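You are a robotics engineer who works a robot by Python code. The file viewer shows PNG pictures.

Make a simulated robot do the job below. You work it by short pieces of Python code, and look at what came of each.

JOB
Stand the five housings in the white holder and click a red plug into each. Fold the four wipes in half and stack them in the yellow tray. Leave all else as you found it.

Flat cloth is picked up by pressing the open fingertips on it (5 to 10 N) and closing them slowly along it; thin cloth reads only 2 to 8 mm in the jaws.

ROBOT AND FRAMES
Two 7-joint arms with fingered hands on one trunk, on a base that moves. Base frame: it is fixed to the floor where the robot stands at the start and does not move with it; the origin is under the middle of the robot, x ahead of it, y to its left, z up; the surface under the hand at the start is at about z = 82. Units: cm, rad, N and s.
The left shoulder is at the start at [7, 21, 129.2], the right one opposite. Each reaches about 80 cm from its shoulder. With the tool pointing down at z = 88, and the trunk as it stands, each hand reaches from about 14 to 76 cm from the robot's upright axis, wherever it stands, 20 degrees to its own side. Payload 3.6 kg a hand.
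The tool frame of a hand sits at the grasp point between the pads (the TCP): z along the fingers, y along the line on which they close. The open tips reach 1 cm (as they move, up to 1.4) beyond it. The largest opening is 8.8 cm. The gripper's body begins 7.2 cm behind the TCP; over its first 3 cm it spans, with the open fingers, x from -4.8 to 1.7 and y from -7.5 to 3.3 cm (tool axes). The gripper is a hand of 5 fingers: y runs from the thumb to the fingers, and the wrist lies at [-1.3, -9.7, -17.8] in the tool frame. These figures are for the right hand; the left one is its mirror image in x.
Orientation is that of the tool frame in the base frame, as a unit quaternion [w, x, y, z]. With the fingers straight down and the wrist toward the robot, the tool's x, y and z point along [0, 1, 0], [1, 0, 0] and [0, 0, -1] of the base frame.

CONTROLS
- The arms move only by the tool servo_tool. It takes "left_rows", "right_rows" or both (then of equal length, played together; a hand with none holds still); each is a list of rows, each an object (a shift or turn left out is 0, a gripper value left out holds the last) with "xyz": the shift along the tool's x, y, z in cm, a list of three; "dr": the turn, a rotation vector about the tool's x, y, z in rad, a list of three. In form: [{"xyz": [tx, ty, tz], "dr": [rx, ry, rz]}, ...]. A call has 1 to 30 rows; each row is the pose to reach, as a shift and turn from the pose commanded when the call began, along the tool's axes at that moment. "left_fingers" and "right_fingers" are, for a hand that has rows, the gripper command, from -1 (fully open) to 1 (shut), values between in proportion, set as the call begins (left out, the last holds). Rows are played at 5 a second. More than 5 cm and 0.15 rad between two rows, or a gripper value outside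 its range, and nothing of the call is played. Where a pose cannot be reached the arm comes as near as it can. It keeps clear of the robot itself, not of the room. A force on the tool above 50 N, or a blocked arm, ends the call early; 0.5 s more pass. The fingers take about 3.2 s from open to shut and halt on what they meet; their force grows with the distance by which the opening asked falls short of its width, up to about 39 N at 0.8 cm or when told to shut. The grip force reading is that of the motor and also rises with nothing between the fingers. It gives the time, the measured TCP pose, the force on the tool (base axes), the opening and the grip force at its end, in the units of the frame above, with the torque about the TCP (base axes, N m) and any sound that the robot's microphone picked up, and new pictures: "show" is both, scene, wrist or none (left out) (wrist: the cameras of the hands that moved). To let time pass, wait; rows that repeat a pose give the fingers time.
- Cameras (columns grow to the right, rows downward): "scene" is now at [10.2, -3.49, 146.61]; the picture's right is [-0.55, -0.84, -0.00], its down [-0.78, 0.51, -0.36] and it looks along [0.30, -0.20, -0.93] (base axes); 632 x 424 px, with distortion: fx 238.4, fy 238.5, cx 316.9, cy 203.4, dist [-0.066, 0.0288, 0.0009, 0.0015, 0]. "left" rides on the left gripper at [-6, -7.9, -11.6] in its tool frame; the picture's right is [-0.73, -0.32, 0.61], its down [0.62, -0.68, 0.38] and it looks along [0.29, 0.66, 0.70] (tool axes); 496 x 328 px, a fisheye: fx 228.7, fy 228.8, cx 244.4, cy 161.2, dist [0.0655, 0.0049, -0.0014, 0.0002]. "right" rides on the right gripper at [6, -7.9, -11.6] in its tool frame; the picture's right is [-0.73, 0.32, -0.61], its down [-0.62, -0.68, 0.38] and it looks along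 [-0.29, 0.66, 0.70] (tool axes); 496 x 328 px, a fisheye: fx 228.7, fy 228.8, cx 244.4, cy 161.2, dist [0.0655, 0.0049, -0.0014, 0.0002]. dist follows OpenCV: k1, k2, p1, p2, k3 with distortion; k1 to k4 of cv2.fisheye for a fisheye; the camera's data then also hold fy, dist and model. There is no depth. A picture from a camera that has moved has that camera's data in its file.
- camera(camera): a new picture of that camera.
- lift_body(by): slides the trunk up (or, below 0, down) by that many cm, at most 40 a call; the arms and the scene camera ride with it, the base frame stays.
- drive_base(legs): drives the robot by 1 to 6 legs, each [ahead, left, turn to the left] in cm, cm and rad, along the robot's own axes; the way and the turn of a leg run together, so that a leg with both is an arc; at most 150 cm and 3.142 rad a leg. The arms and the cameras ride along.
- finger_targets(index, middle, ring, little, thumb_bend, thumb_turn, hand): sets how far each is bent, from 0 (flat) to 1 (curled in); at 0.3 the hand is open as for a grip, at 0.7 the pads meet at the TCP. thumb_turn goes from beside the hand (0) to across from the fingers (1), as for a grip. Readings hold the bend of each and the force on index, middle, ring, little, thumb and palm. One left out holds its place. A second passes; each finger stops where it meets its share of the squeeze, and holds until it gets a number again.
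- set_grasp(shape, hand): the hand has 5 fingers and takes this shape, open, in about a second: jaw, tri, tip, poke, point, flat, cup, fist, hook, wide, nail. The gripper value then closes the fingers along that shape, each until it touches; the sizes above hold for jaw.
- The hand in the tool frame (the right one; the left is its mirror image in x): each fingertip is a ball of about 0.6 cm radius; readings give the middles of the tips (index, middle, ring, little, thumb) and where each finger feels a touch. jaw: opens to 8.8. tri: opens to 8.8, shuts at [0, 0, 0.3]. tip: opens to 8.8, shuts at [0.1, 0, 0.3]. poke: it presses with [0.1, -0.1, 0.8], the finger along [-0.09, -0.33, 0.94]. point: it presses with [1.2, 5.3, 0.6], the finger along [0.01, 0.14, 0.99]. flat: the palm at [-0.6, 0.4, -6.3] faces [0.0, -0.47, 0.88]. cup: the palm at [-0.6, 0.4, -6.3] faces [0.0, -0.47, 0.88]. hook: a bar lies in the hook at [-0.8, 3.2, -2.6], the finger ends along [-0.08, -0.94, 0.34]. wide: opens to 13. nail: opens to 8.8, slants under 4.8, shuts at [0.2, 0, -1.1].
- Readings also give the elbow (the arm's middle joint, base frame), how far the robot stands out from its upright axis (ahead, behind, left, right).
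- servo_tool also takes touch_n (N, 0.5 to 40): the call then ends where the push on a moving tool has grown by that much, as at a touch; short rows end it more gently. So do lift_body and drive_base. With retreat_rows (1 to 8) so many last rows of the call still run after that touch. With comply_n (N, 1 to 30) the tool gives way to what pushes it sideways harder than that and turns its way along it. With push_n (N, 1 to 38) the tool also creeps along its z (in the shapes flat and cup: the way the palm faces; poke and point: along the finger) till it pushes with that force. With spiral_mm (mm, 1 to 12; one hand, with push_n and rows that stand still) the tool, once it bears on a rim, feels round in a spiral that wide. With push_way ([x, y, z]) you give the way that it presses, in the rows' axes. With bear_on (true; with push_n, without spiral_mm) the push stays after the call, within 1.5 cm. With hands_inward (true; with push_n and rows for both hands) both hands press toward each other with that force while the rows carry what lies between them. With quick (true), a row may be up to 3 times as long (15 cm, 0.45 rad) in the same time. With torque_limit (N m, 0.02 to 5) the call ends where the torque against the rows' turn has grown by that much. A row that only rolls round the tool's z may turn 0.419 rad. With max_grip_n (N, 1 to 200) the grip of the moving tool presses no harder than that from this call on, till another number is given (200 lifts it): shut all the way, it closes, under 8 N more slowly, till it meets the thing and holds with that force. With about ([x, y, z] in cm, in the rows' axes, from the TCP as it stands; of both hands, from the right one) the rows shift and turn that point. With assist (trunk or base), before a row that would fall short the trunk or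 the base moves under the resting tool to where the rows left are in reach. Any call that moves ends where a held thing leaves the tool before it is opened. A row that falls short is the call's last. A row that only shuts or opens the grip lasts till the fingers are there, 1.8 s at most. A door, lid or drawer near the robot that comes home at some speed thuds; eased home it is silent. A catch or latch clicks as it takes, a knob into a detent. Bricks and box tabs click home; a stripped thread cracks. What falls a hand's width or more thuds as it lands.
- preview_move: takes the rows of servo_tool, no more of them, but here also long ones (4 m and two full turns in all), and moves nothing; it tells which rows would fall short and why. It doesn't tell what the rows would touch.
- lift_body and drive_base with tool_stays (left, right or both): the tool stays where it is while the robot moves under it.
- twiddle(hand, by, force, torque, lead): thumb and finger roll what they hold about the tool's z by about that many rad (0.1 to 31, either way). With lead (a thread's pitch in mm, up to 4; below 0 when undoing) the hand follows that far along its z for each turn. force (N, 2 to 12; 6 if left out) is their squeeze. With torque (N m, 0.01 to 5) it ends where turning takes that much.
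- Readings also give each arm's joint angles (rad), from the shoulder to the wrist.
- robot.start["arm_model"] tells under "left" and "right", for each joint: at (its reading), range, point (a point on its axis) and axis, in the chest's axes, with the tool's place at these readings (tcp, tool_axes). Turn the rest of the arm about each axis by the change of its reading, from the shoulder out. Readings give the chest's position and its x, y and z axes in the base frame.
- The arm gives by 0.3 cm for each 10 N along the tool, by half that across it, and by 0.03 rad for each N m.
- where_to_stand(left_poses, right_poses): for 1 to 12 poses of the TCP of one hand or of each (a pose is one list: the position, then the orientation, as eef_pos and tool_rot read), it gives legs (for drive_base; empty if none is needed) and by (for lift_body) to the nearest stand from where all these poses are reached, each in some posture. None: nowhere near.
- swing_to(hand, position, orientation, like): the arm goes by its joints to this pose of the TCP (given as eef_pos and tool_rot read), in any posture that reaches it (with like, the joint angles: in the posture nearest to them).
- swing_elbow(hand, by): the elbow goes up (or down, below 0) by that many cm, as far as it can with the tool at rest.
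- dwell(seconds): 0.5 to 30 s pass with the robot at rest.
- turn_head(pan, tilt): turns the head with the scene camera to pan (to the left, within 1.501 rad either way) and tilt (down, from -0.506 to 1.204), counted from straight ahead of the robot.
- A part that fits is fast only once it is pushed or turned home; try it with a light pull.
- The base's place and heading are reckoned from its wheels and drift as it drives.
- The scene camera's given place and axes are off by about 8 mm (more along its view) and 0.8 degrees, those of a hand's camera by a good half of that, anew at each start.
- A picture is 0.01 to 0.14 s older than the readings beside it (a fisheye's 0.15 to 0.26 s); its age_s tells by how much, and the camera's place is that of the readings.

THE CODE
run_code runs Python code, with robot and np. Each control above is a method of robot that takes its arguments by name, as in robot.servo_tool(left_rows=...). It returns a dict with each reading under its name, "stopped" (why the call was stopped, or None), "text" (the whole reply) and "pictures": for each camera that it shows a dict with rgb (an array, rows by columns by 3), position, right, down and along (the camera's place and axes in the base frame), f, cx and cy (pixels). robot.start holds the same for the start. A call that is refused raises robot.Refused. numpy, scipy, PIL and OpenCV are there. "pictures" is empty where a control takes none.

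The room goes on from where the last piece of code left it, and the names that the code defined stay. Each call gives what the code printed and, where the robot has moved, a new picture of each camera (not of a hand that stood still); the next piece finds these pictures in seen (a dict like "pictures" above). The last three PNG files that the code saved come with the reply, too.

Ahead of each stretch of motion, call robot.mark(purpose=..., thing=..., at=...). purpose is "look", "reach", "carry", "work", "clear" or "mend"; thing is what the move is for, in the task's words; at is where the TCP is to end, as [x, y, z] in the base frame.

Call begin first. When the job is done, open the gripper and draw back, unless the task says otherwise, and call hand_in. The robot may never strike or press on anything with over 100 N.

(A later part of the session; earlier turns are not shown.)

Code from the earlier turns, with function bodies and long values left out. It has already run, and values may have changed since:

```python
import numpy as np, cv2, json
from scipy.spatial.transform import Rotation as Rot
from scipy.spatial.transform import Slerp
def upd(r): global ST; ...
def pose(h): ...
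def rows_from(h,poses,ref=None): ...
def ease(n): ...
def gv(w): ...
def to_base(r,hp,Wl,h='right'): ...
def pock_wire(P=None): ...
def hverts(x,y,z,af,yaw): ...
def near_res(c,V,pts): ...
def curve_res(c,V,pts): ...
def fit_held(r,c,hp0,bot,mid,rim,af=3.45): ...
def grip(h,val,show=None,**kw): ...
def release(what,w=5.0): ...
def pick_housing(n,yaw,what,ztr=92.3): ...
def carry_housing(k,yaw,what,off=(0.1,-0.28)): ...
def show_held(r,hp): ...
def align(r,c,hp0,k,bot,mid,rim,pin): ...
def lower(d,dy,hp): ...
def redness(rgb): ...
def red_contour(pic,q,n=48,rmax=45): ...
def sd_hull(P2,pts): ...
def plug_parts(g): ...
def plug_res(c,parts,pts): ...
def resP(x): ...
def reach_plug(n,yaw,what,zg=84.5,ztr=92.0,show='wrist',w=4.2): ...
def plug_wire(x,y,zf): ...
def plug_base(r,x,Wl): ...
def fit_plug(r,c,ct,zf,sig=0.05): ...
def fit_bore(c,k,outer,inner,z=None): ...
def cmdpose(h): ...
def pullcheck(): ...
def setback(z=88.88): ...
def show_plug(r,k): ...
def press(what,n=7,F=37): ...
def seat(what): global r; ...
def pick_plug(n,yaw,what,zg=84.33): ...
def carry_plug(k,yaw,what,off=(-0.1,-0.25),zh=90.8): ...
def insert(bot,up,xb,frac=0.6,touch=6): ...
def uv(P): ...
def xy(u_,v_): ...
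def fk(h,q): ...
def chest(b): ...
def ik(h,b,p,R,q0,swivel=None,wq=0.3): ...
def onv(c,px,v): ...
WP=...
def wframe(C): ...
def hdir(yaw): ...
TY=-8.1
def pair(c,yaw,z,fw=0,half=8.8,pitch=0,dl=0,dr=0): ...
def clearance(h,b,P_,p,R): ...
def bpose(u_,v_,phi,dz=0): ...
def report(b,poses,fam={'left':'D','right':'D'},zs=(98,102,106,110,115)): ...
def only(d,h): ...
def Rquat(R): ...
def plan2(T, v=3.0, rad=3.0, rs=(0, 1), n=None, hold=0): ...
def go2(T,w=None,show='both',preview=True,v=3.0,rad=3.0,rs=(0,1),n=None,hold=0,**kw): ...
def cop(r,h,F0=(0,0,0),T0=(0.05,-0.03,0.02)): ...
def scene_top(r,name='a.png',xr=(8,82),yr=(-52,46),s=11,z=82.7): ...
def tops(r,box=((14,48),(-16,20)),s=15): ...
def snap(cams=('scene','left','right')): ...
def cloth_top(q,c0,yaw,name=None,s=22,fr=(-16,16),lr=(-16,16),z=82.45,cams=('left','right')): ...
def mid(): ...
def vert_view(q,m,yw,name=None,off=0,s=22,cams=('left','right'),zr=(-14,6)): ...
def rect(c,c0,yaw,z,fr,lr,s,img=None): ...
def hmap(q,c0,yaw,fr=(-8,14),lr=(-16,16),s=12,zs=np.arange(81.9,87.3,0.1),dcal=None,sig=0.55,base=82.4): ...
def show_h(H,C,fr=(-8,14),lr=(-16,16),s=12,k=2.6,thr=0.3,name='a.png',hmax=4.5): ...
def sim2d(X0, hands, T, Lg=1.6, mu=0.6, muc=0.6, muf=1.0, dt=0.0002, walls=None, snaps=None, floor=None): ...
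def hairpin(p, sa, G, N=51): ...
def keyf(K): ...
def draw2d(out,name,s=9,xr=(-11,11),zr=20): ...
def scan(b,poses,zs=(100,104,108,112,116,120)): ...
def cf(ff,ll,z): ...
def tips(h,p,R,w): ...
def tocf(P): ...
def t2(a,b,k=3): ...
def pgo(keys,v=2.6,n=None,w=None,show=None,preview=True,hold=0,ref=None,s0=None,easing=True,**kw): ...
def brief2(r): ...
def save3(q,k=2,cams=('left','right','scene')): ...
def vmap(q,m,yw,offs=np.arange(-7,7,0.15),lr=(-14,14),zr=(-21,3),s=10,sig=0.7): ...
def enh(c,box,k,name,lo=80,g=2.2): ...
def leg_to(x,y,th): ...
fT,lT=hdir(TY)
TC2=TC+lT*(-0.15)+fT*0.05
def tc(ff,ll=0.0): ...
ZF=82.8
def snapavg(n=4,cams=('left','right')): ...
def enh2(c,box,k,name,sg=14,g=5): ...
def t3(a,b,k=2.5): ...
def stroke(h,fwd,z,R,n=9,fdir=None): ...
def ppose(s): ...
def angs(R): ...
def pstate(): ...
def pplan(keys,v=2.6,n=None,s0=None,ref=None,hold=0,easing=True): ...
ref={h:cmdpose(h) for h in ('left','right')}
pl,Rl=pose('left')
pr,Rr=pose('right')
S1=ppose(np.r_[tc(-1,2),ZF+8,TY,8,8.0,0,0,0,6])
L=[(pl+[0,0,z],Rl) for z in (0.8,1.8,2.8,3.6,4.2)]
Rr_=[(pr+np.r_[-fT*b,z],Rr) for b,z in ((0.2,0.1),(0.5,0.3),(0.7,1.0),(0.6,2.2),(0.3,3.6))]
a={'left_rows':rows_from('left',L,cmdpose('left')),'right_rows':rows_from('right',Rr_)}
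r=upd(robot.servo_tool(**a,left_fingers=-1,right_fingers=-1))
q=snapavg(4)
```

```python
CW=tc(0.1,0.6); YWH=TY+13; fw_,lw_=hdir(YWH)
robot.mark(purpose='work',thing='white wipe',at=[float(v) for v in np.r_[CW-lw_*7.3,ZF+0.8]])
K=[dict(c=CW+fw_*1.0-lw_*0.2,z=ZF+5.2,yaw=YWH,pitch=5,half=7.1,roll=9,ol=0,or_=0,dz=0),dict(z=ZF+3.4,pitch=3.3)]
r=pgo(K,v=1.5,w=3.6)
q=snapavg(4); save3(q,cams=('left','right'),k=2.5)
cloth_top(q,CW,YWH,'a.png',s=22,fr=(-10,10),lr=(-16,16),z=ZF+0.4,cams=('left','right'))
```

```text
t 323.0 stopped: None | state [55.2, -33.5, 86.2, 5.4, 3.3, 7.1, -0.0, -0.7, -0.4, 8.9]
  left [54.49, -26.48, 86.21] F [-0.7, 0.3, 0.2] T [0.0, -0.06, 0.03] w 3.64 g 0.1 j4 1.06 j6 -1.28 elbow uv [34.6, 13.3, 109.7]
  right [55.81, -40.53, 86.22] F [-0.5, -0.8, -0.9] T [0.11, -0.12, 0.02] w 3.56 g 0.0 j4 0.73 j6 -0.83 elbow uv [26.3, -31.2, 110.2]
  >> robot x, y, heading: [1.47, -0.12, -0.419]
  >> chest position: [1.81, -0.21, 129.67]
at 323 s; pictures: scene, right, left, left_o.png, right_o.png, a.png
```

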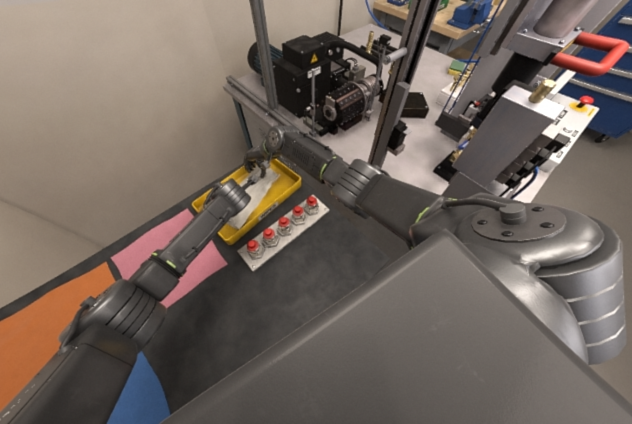

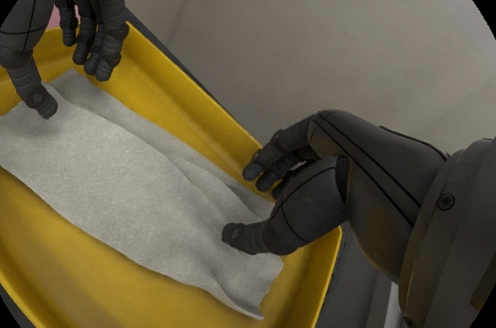

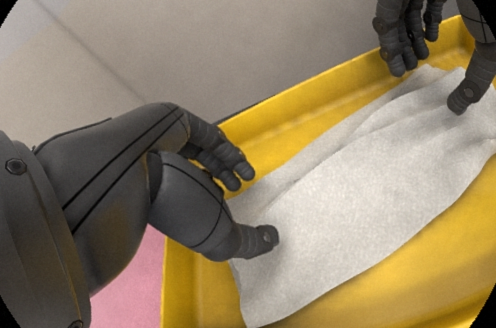

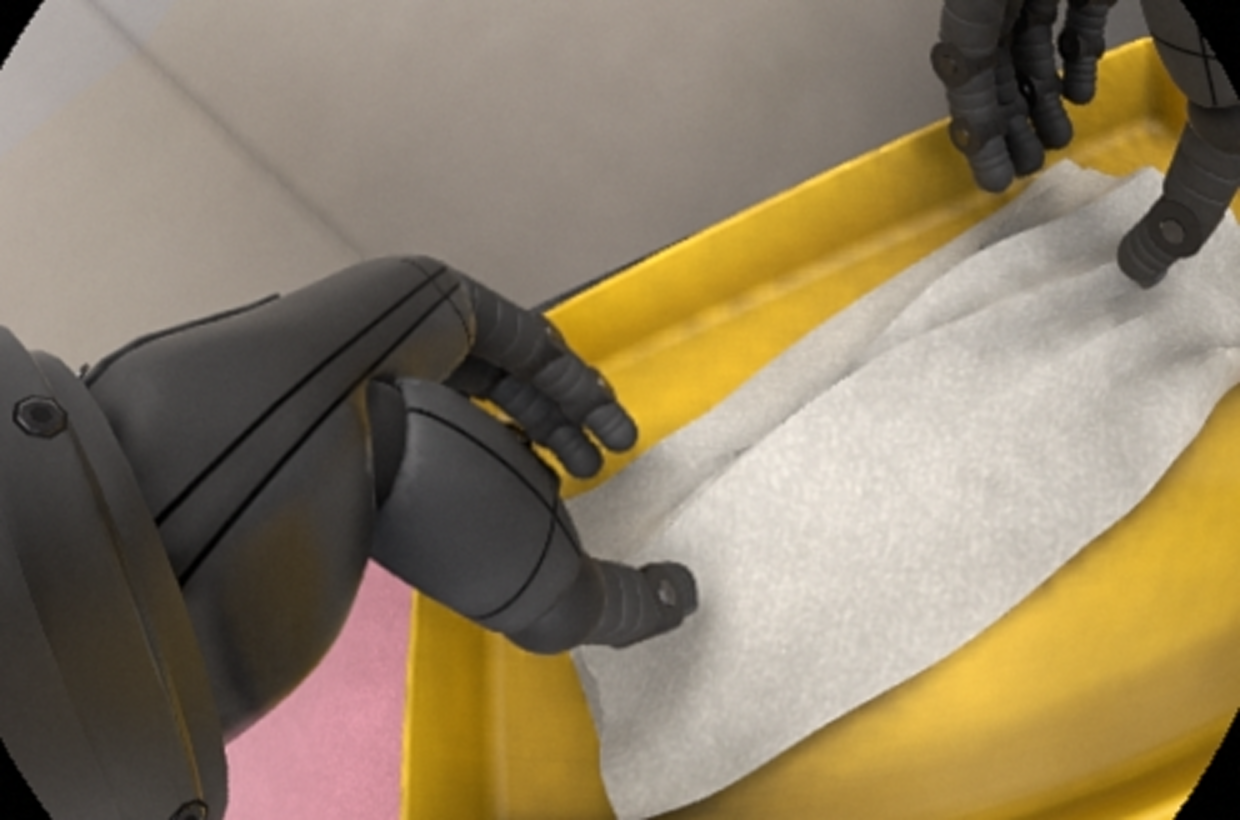

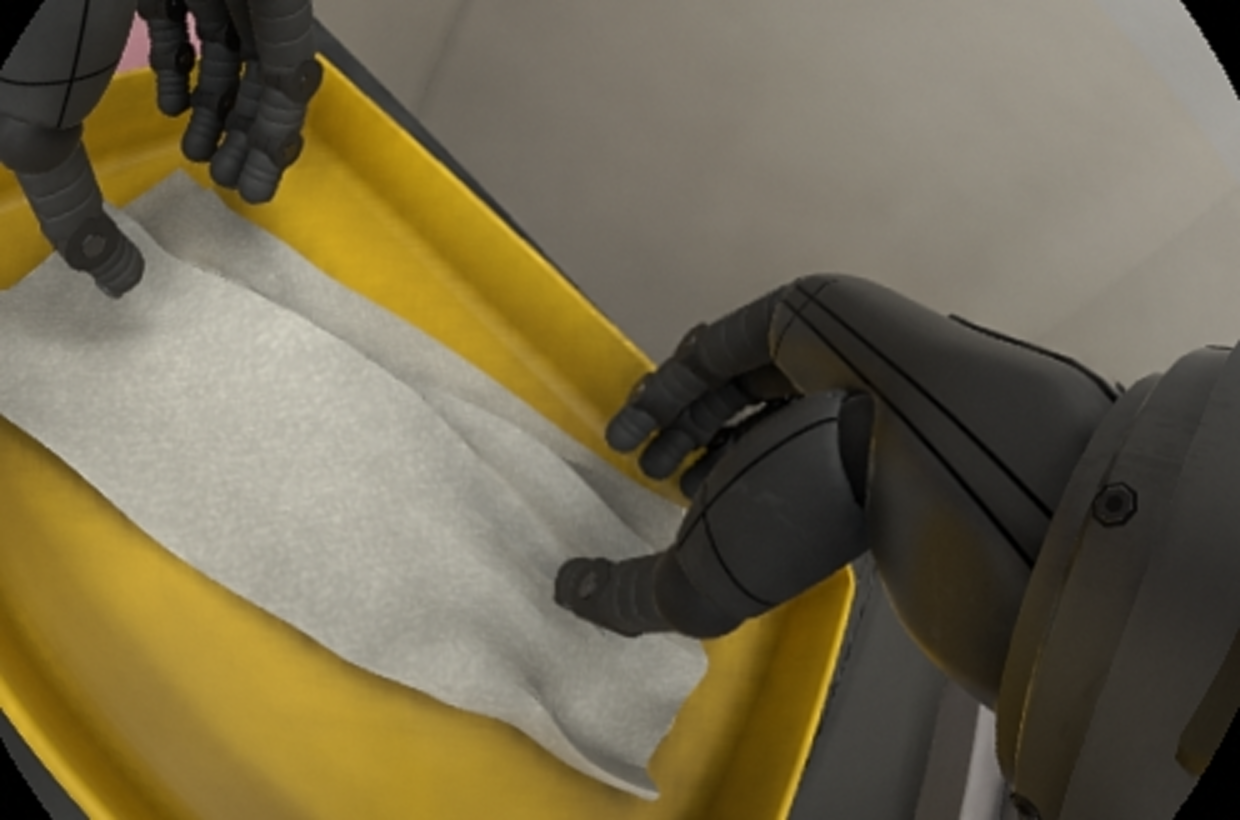

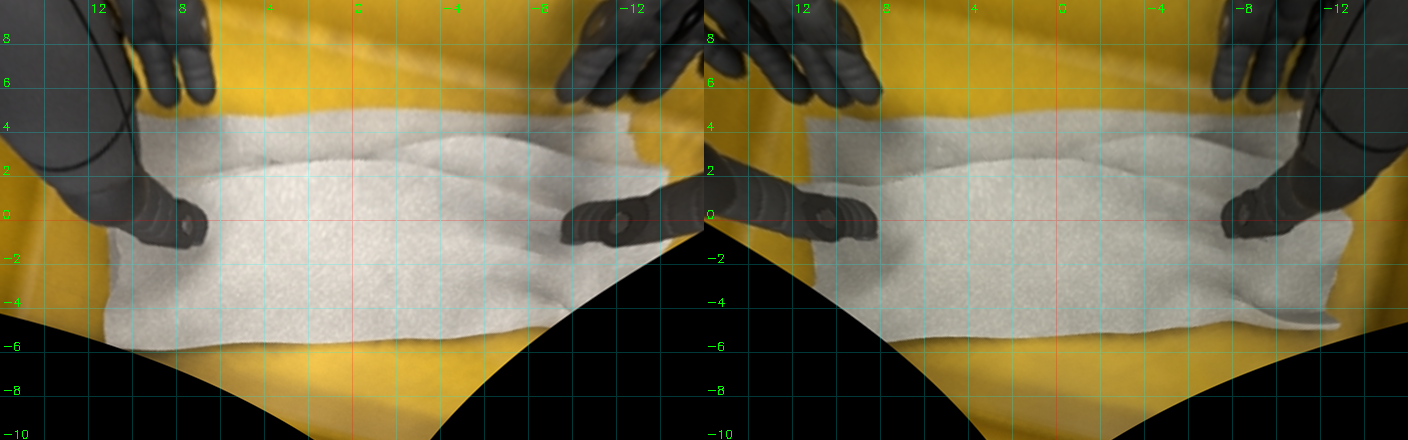

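```python
r=pgo([dict(c=CW+fw_*0.9-lw_*0.2,z=ZF+1.0,pitch=3.3,ol=0,or_=0)],v=1.2)
ref={h:cmdpose(h) for h in ('left','right')}
s0=pstate()
a,st=pplan([dict(c=tc(0.3,0.2),yaw=TY+1)],n=8,hold=1)
a={k:[{}]+v for k,v in a.items()}
r=upd(robot.servo_tool(**a,left_fingers=-1,right_fingers=-1,push_n=7)); brief2(r); print(cop(r,'left'),cop(r,'right'))
q=snapavg(1); save3(q,cams=('left','right'),k=2.5)
cloth_top(q,TC2,TY,'a.png',s=22,fr=(-10,10),lr=(-16,16),z=ZF+0.4,cams=('left','right'))
```

```text
t 324.7 stopped: None | state [55.0, -33.4, 83.8, 5.2, 3.5, 7.1, -0.0, 0.2, 0.2, 9.0]
  left [54.37, -26.35, 83.74] F [0.0, 0.9, 0.1] T [-0.07, 0.01, -0.07] w 3.65 g 0.1 j4 0.95 j6 -1.21 elbow uv [33.8, 12.3, 109.3]
  right [55.66, -40.48, 83.82] F [-0.1, 0.1, -0.6] T [0.03, -0.08, -0.02] w 3.56 g 0.2 j4 0.58 j6 -0.76 elbow uv [27.2, -30.0, 110.6]
  >> robot x, y, heading: [1.47, -0.12, -0.419]
  >> chest position: [1.8, -0.22, 129.67]
t 328.3 stopped: None | state [54.2, -33.7, 83.4, -7.0, 3.0, 6.9, 0.0, -0.0, -0.2, 9.1]
  left [55.08, -26.89, 83.45] F [-1.5, -1.1, 6.5] T [-0.02, 0.19, 0.12] w 7.78 g 0.0 j4 0.96 j6 -1.03 elbow uv [34.5, 13.8, 109.4]
  right [53.41, -40.56, 83.43] F [0.8, -0.9, 5.3] T [0.12, 0.16, 0.01] w 7.71 g 0.1 j4 0.92 j6 -0.74 elbow uv [22.8, -31.8, 107.1]
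  >> robot x, y, heading: [1.47, -0.12, -0.419]
  >> chest position: [1.62, -0.11, 129.67]
[-1.5 -3.2] [ 0.9 -3.7]
at 329 s; pictures: scene, right, left, left_o.png, right_o.png, a.png
```

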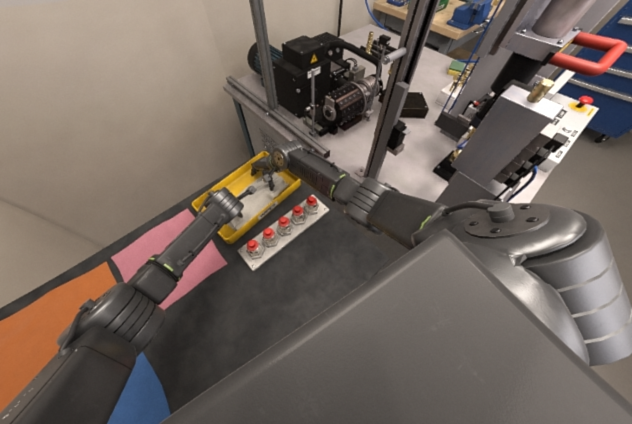

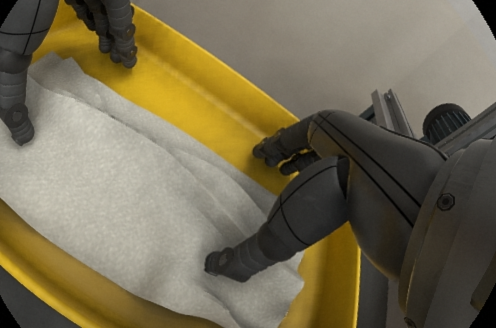

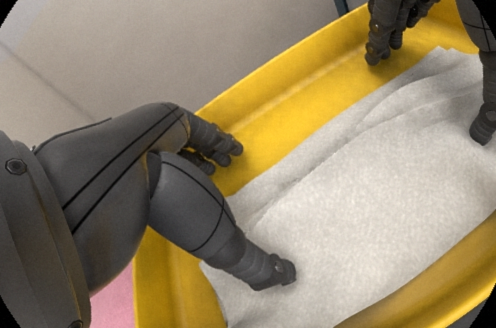

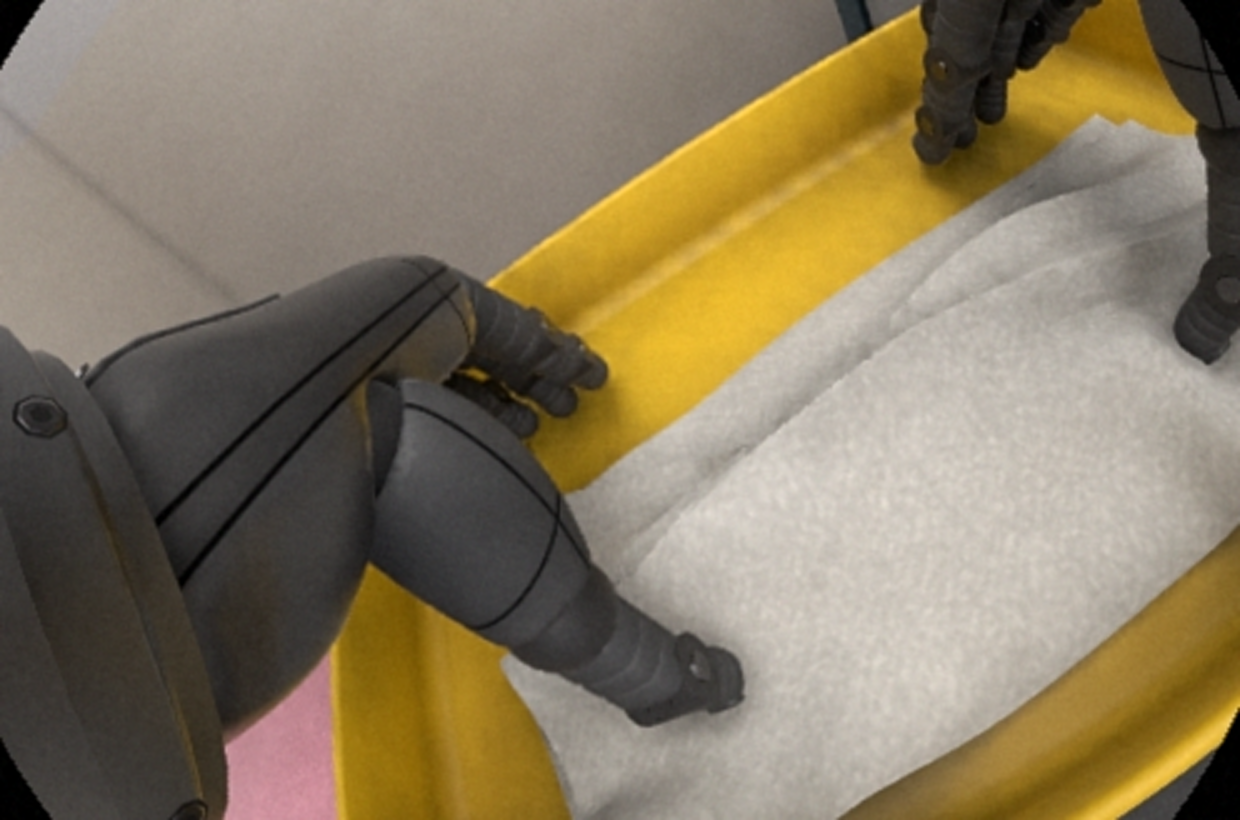

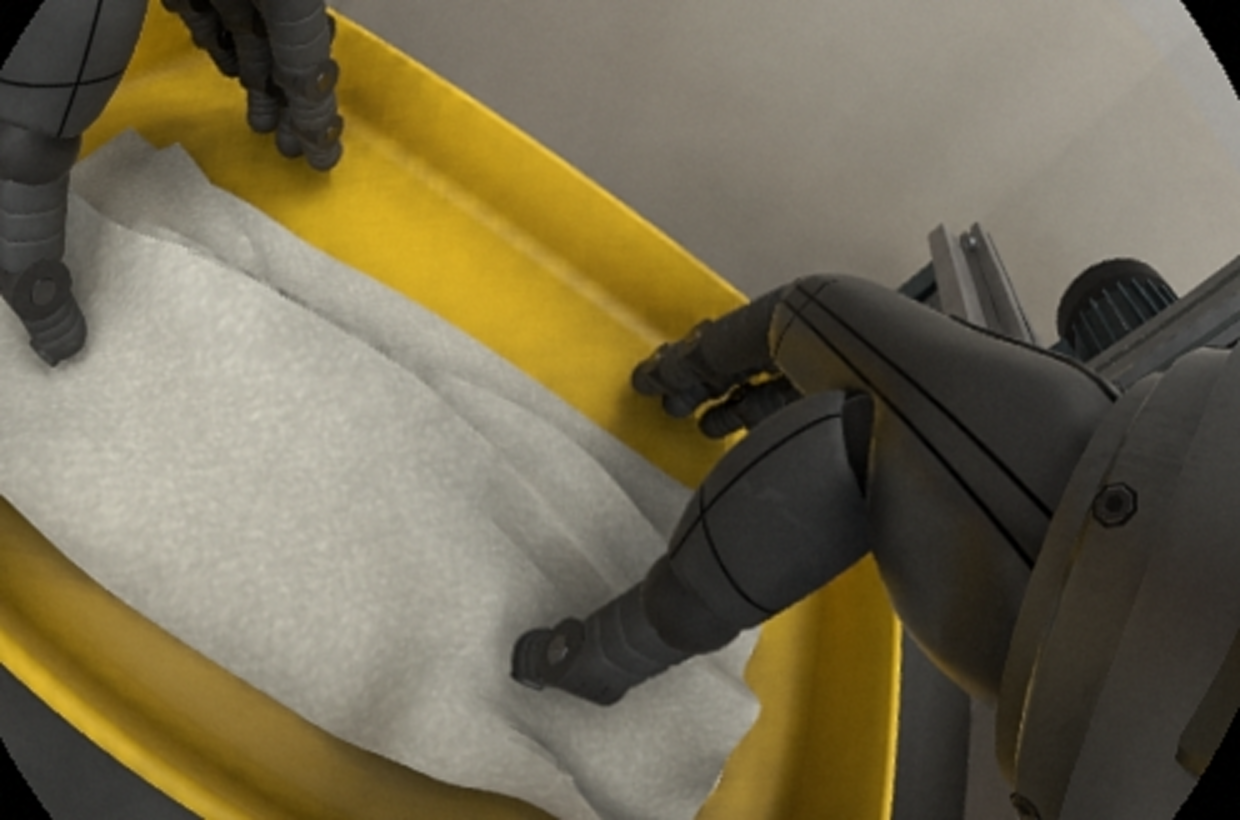

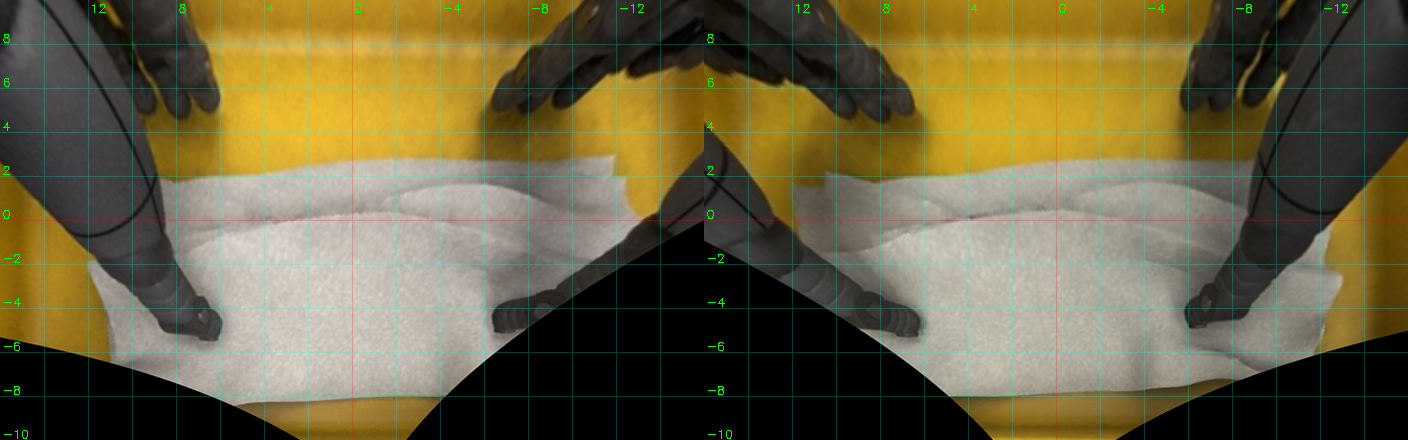

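```python
robot.mark(purpose='carry',thing='white wipe',at=[float(v) for v in np.r_[tc(2.4,-6.7),ZF+1]])
a,st=pplan([dict(c=tc(2.4,0.2),z=pstate()[2]+0.3,pitch=7)],n=5)
r=upd(robot.servo_tool(**a,push_n=4)); brief2(r)
robot.mark(purpose='clear',thing='white wipe',at=[float(v) for v in np.r_[tc(1,-2),ZF+8]])
r=pgo([dict(c=tc(2.2,0.2),z=ZF+4.5),dict(c=tc(1.5,4),z=ZF+8,pitch=8,half=8.2,roll=4)],v=2.6)
q=snapavg(2); 
cloth_top(q,TC2,TY,'a.png',s=22,fr=(-10,10),lr=(-16,16),z=ZF+0.4,cams=('left','right'))
q=snap(); scene_top(q,'b.png',xr=(15,85),yr=(-52,46),s=11)
```

```text
t 330.7 stopped: None | state [56.3, -34.0, 83.8, -7.5, 6.7, 7.0, 0.0, 0.5, 0.3, 8.9]
  left [57.17, -27.04, 83.8] F [-1.8, 0.8, 5.0] T [0.05, 0.16, 0.0] w 7.93 g 0.0 j4 0.89 j6 -0.98 elbow uv [34.7, 13.1, 109.9]
  right [55.35, -40.89, 83.76] F [-2.1, 0.2, 4.5] T [0.03, 0.13, -0.04] w 7.71 g 0.1 j4 0.82 j6 -0.65 elbow uv [24.1, -31.0, 107.8]
  >> robot x, y, heading: [1.46, -0.12, -0.419]
  >> chest position: [1.59, -0.08, 129.67]
t 333.1 stopped: None | state [56.0, -30.2, 90.5, -7.7, 8.6, 8.2, 0.1, 0.9, 0.4, 4.0]
  left [57.1, -22.07, 90.61] F [-1.0, 0.1, -0.4] T [-0.01, -0.12, 0.03] w 8.32 g 0.1 j4 1.35 j6 -1.31 elbow uv [36.3, 19.7, 110.8]
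  right [54.92, -38.3, 90.46] F [-0.6, -0.2, -1.0] T [0.03, -0.16, 0.0] w 8.16 g 0.1 j4 1.26 j6 -0.87 elbow uv [21.5, -32.4, 106.4]
  >> robot x, y, heading: [1.46, -0.12, -0.419]
  >> chest position: [1.79, -0.17, 129.74]
at 335 s; pictures: scene, right, left, a.png, b.png
```

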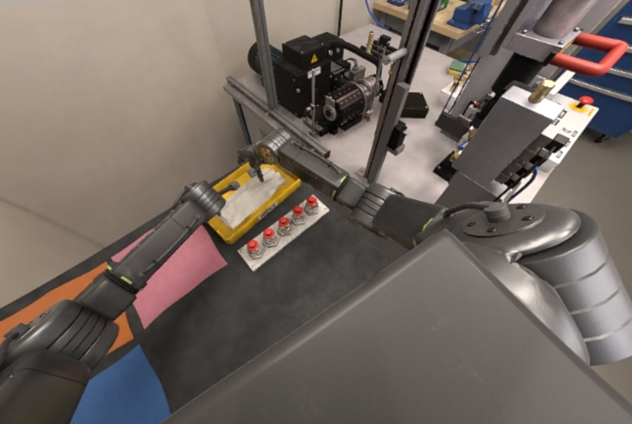

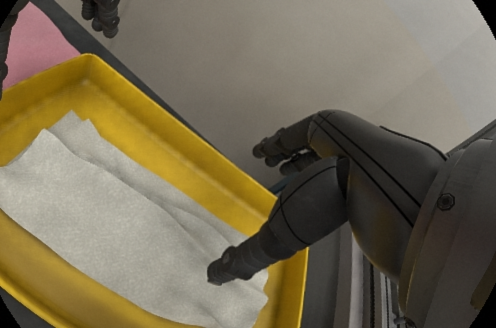

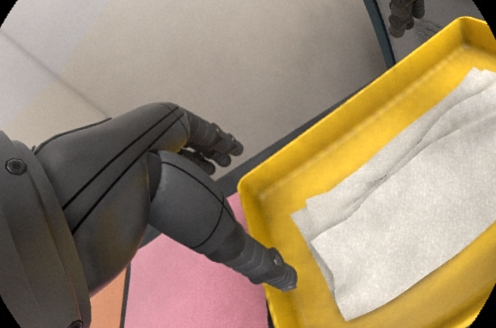

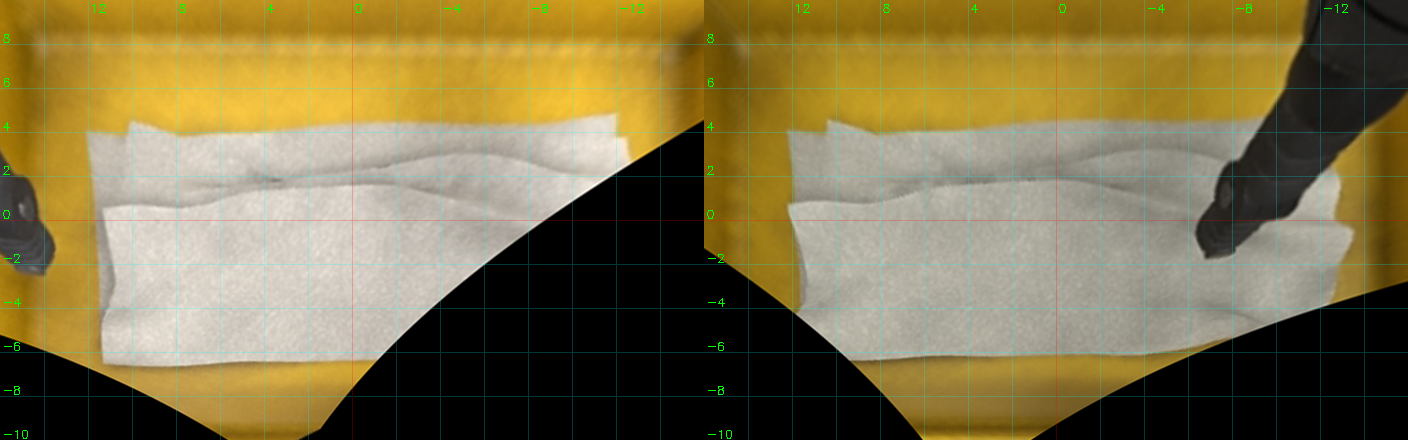

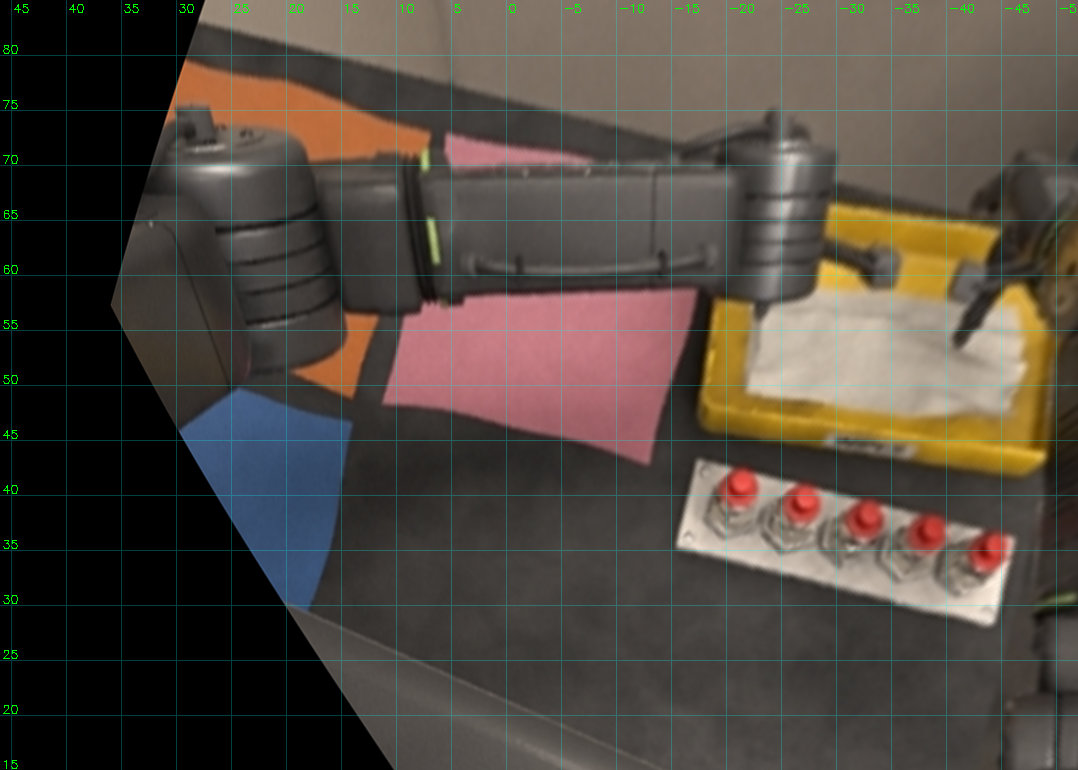

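```python
cP,yP=wframe(WP['pink']); fP,lP=hdir(yP); print(cP,yP)
robot.mark(purpose='reach',thing='pink wipe',at=[float(v) for v in np.r_[cP+fP*1.0-lP*8.9,83.0]])
K=[dict(c=cP+fP*0-lP*8,z=90.3,yaw=yP+1,pitch=6,half=8.9,roll=0,ol=0,or_=0,dz=0),dict(c=cP+fP*0.6,z=87.0,yaw=yP,pitch=1)]
r=pgo(K,v=3.0)
q=snapavg(2,('left','right','scene')); cloth_top(q,cP,yP,'a.png',s=20,fr=(-16,16),lr=(-16,16),z=82.45,cams=('left','right'))
cloth_top(q,cP,yP,'b.png',s=20,fr=(-16,16),lr=(-16,16),z=82.7,cams=('scene',))
```

```text
[57.7 -3.7] -13.134022306396318
t 339.1 stopped: None | state [58.3, -3.8, 86.9, -13.3, 1.2, 8.8, -0.0, 0.0, 0.5, -0.1]
  left [60.32, 4.79, 86.89] F [-0.9, 0.1, -0.1] T [0.0, -0.13, 0.04] w 8.32 g 0.0 j4 1.74 j6 -0.94 elbow uv [29.6, 40.8, 115.7]
  right [56.24, -12.41, 86.92] F [-0.7, -0.2, -0.4] T [0.03, -0.12, 0.01] w 8.16 g 0.0 j4 1.10 j6 -1.10 elbow uv [25.3, -19.3, 107.2]
  >> robot x, y, heading: [1.47, -0.12, -0.419]
  >> chest position: [1.83, 0.08, 129.73]
at 340 s; pictures: scene, right, left, a.png, b.png
```

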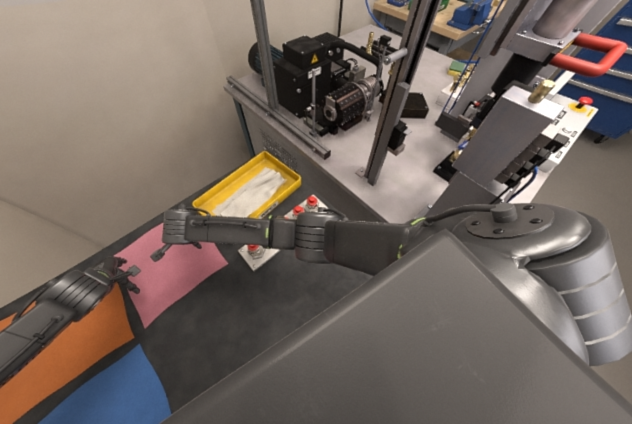

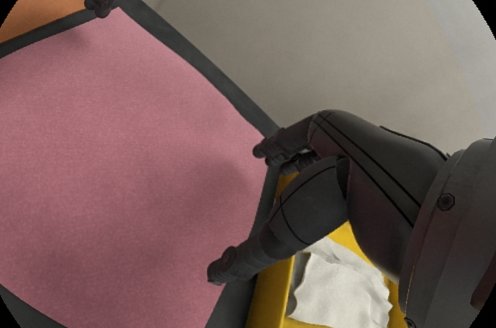

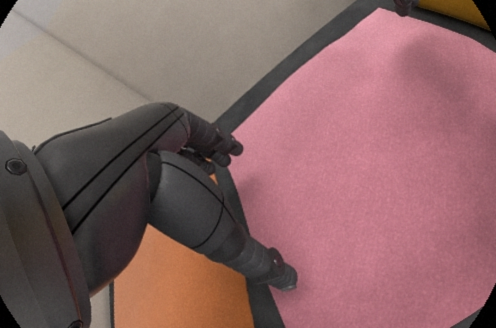

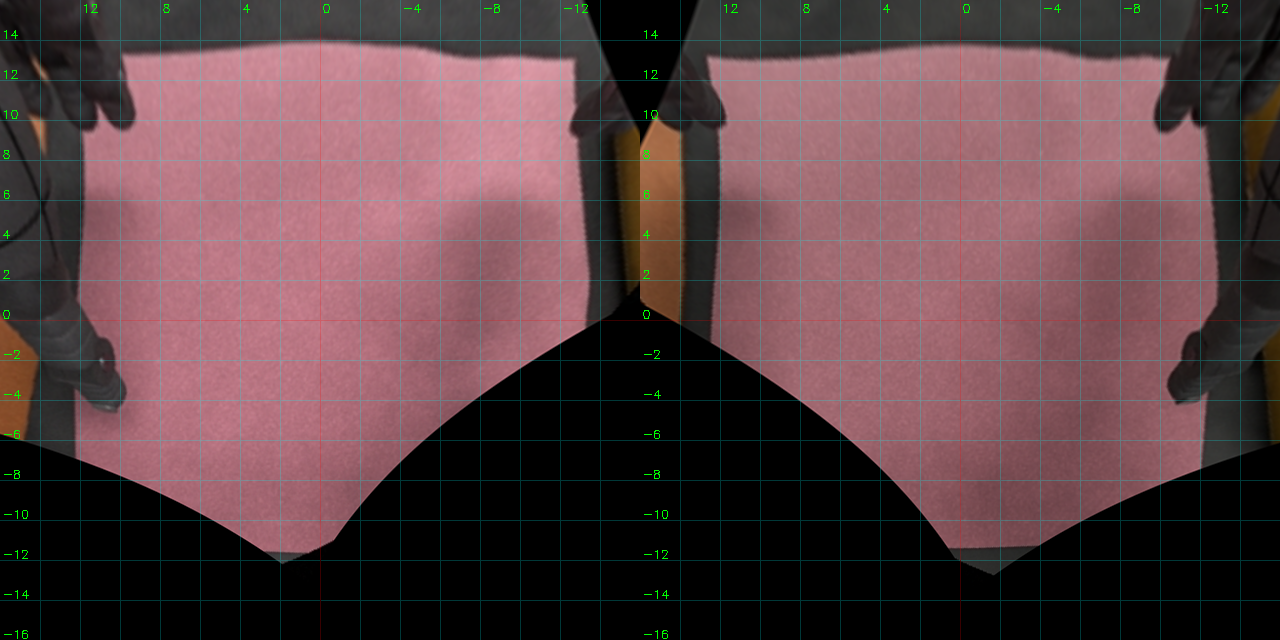

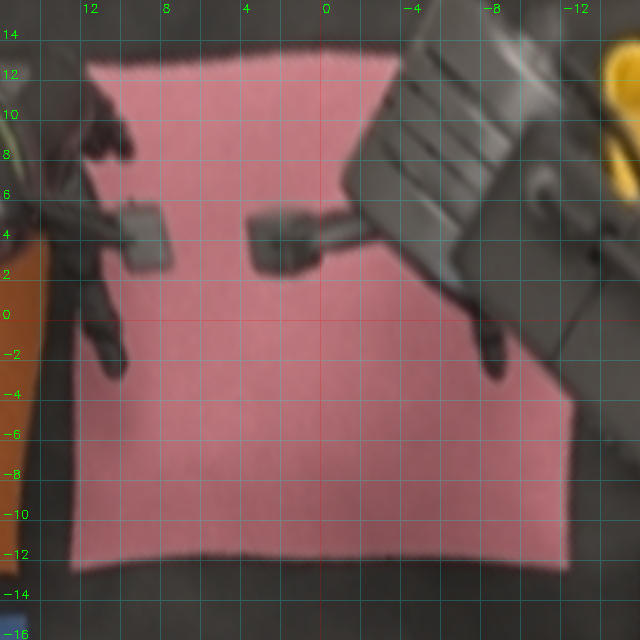

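```python
r=upd(robot.swing_elbow(hand='left',by=-6)); brief2(r)
r=pgo([dict(c=cP+fP*1.5-lP*0.3,z=83.45,yaw=yP,pitch=0.8,half=8.8,ol=0,or_=0,dz=0,roll=0)],v=1.3)
r=upd(robot.servo_tool(left_rows=[{}]*5,right_rows=[{}]*5,push_n=8)); brief2(r); print(cop(r,'left'),cop(r,'right'),r['left_fingertips'],r['right_fingertips'])
```

```text
t 343.6 stopped: None | state [58.3, -3.8, 86.9, -13.5, 1.1, 8.8, 0.0, 0.1, 0.6, -0.0]
  left [60.36, 4.8, 86.92] F [-0.4, 0.1, 0.1] T [0.01, -0.03, 0.03] w 8.32 g 0.2 j4 1.74 j6 -1.02 elbow uv [25.8, 39.4, 110.2]
  right [56.24, -12.41, 86.9] F [-0.9, -0.4, -0.5] T [0.04, -0.16, 0.02] w 8.16 g 0.1 j4 1.10 j6 -1.11 elbow uv [25.3, -19.3, 107.1]
  >> robot x, y, heading: [1.47, -0.12, -0.419]
  >> chest position: [1.81, 0.08, 129.63]
t 345.7 stopped: None | state [59.0, -4.4, 83.5, -13.0, 1.0, 8.9, 0.0, -0.3, -0.3, -0.1]
  left [61.04, 4.22, 83.5] F [-1.0, 0.7, -0.7] T [-0.08, -0.18, -0.01] w 8.32 g 0.0 j4 1.60 j6 -0.95 elbow uv [26.1, 37.6, 108.9]
  right [57.05, -13.06, 83.46] F [-0.9, 0.0, -0.2] T [-0.01, -0.13, -0.01] w 8.16 g 0.1 j4 0.91 j6 -0.95 elbow uv [26.7, -18.9, 108.5]
  >> robot x, y, heading: [1.47, -0.12, -0.419]
  >> chest position: [1.82, 0.07, 129.75]
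t 347.4 stopped: None | state [59.1, -4.4, 82.9, -12.9, 1.2, 8.8, -0.0, -0.4, -0.4, -0.1]
  left [61.08, 4.19, 82.89] F [-1.6, 0.9, 8.2] T [0.0, -0.18, 0.04] w 8.22 g 0.1 j4 1.57 j6 -0.93 elbow uv [26.2, 37.2, 108.6]
  right [57.14, -13.01, 82.91] F [1.0, -0.4, 8.4] T [-0.03, -0.07, -0.01] w 8.69 g 0.0 j4 0.85 j6 -0.92 elbow uv [26.7, -18.3, 108.6]
  >> robot x, y, heading: [1.47, -0.12, -0.419]
  >> chest position: [1.57, 0.1, 129.76]
[-0.2  1.9] [-0.8  0.7] [[-0.56, 4.89, 0.22], [1.03, 5.0, 0.32], [2.32, 5.04, -0.07], [3.64, 4.84, -1.75], [0.0, -5.13, 0.14]] [[0.6, 4.82, 0.23], [-0.9, 5.02, 0.36], [-2.26, 5.11, 0.02], [-3.61, 4.74, -1.68], [0.09, -4.92, 0.14]]
at 347 s; pictures: scene, right, left
```

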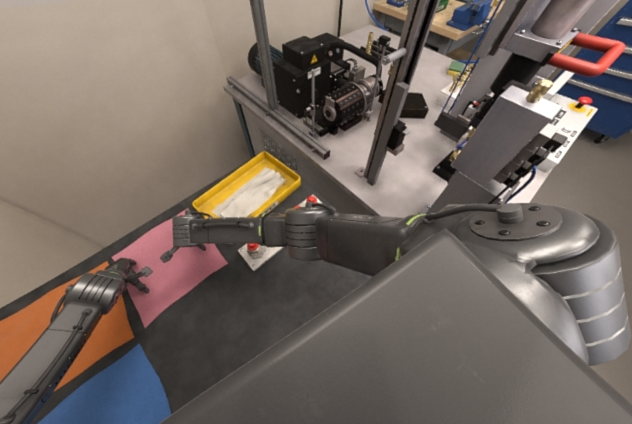

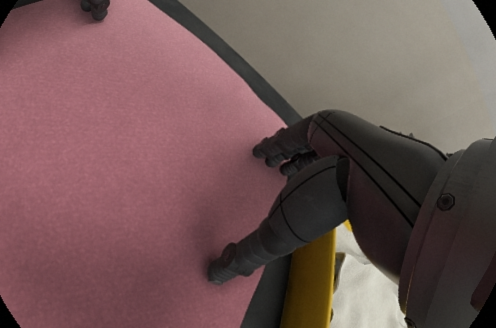

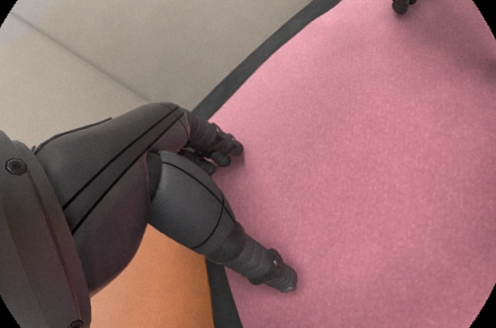

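```python
robot.mark(purpose='work',thing='pink wipe',at=[57.1,-13.0,83.8])
def pinch(nh=7,up=1.15,tail=8):
    rows=[{}]*nh+[{'xyz':[0,0,-up*0.5]},{'xyz':[0,0,-up]}]+[{'xyz':[0,0,-up]}]*tail
    r=upd(robot.servo_tool(left_rows=rows,right_rows=rows,left_fingers=1,right_fingers=1,max_grip_n=25)); brief2(r); print(r['left_fingertips'],r['right_fingertips'],r['left_bend'],r['right_bend']); return r
r=pinch()
q=snapavg(1,('left','right','scene')); save3(q,cams=('left','right'),k=2.5)
cloth_top(q,cP,yP,'a.png',s=16,fr=(-16,16),lr=(-16,16),z=82.5,cams=('left','right','scene'))
```

```text
t 352.2 stopped: stopped in row 11 (right hand): the held thing left the tool; the commanded pose is now the measured one | state [59.0, -4.4, 83.7, -12.9, 1.0, 8.9, 0.0, -0.4, -0.4, -0.1]
  left [61.01, 4.23, 83.68] F [-0.6, 0.4, -0.8] T [-0.06, -0.13, -0.02] w 0.37 g 25.2 j4 1.61 j6 -0.95 elbow uv [26.1, 37.6, 108.9]
  right [57.05, -13.05, 83.66] F [-0.7, 0.4, -0.7] T [-0.04, -0.12, -0.05] w 0.0 g 24.9 j4 0.92 j6 -0.96 elbow uv [27.2, -19.4, 109.0]
  >> robot x, y, heading: [1.46, -0.12, -0.419]
  >> chest position: [1.79, 0.08, 129.69]
  >> stopped in row 11 (right hand): the held thing left the tool; the commanded pose is now the measured one
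[[-0.46, 1.5, 0.37], [0.9, -0.45, -0.06], [2.27, 0.42, -0.03], [3.62, 0.57, -1.04], [-0.37, 1.02, -0.43]] [[0.4, -0.07, -0.11], [-0.89, -0.23, -0.09], [-2.3, 0.29, 0.05], [-3.56, 0.41, -1.04], [0.04, 1.97, -1.02]] [0.61, 0.74, 0.71, 0.71, 0.79, 1.0] [0.73, 0.74, 0.71, 0.71, 0.85, 1.0]
at 353 s; pictures: scene, right, left, left_o.png, right_o.png, a.png
```

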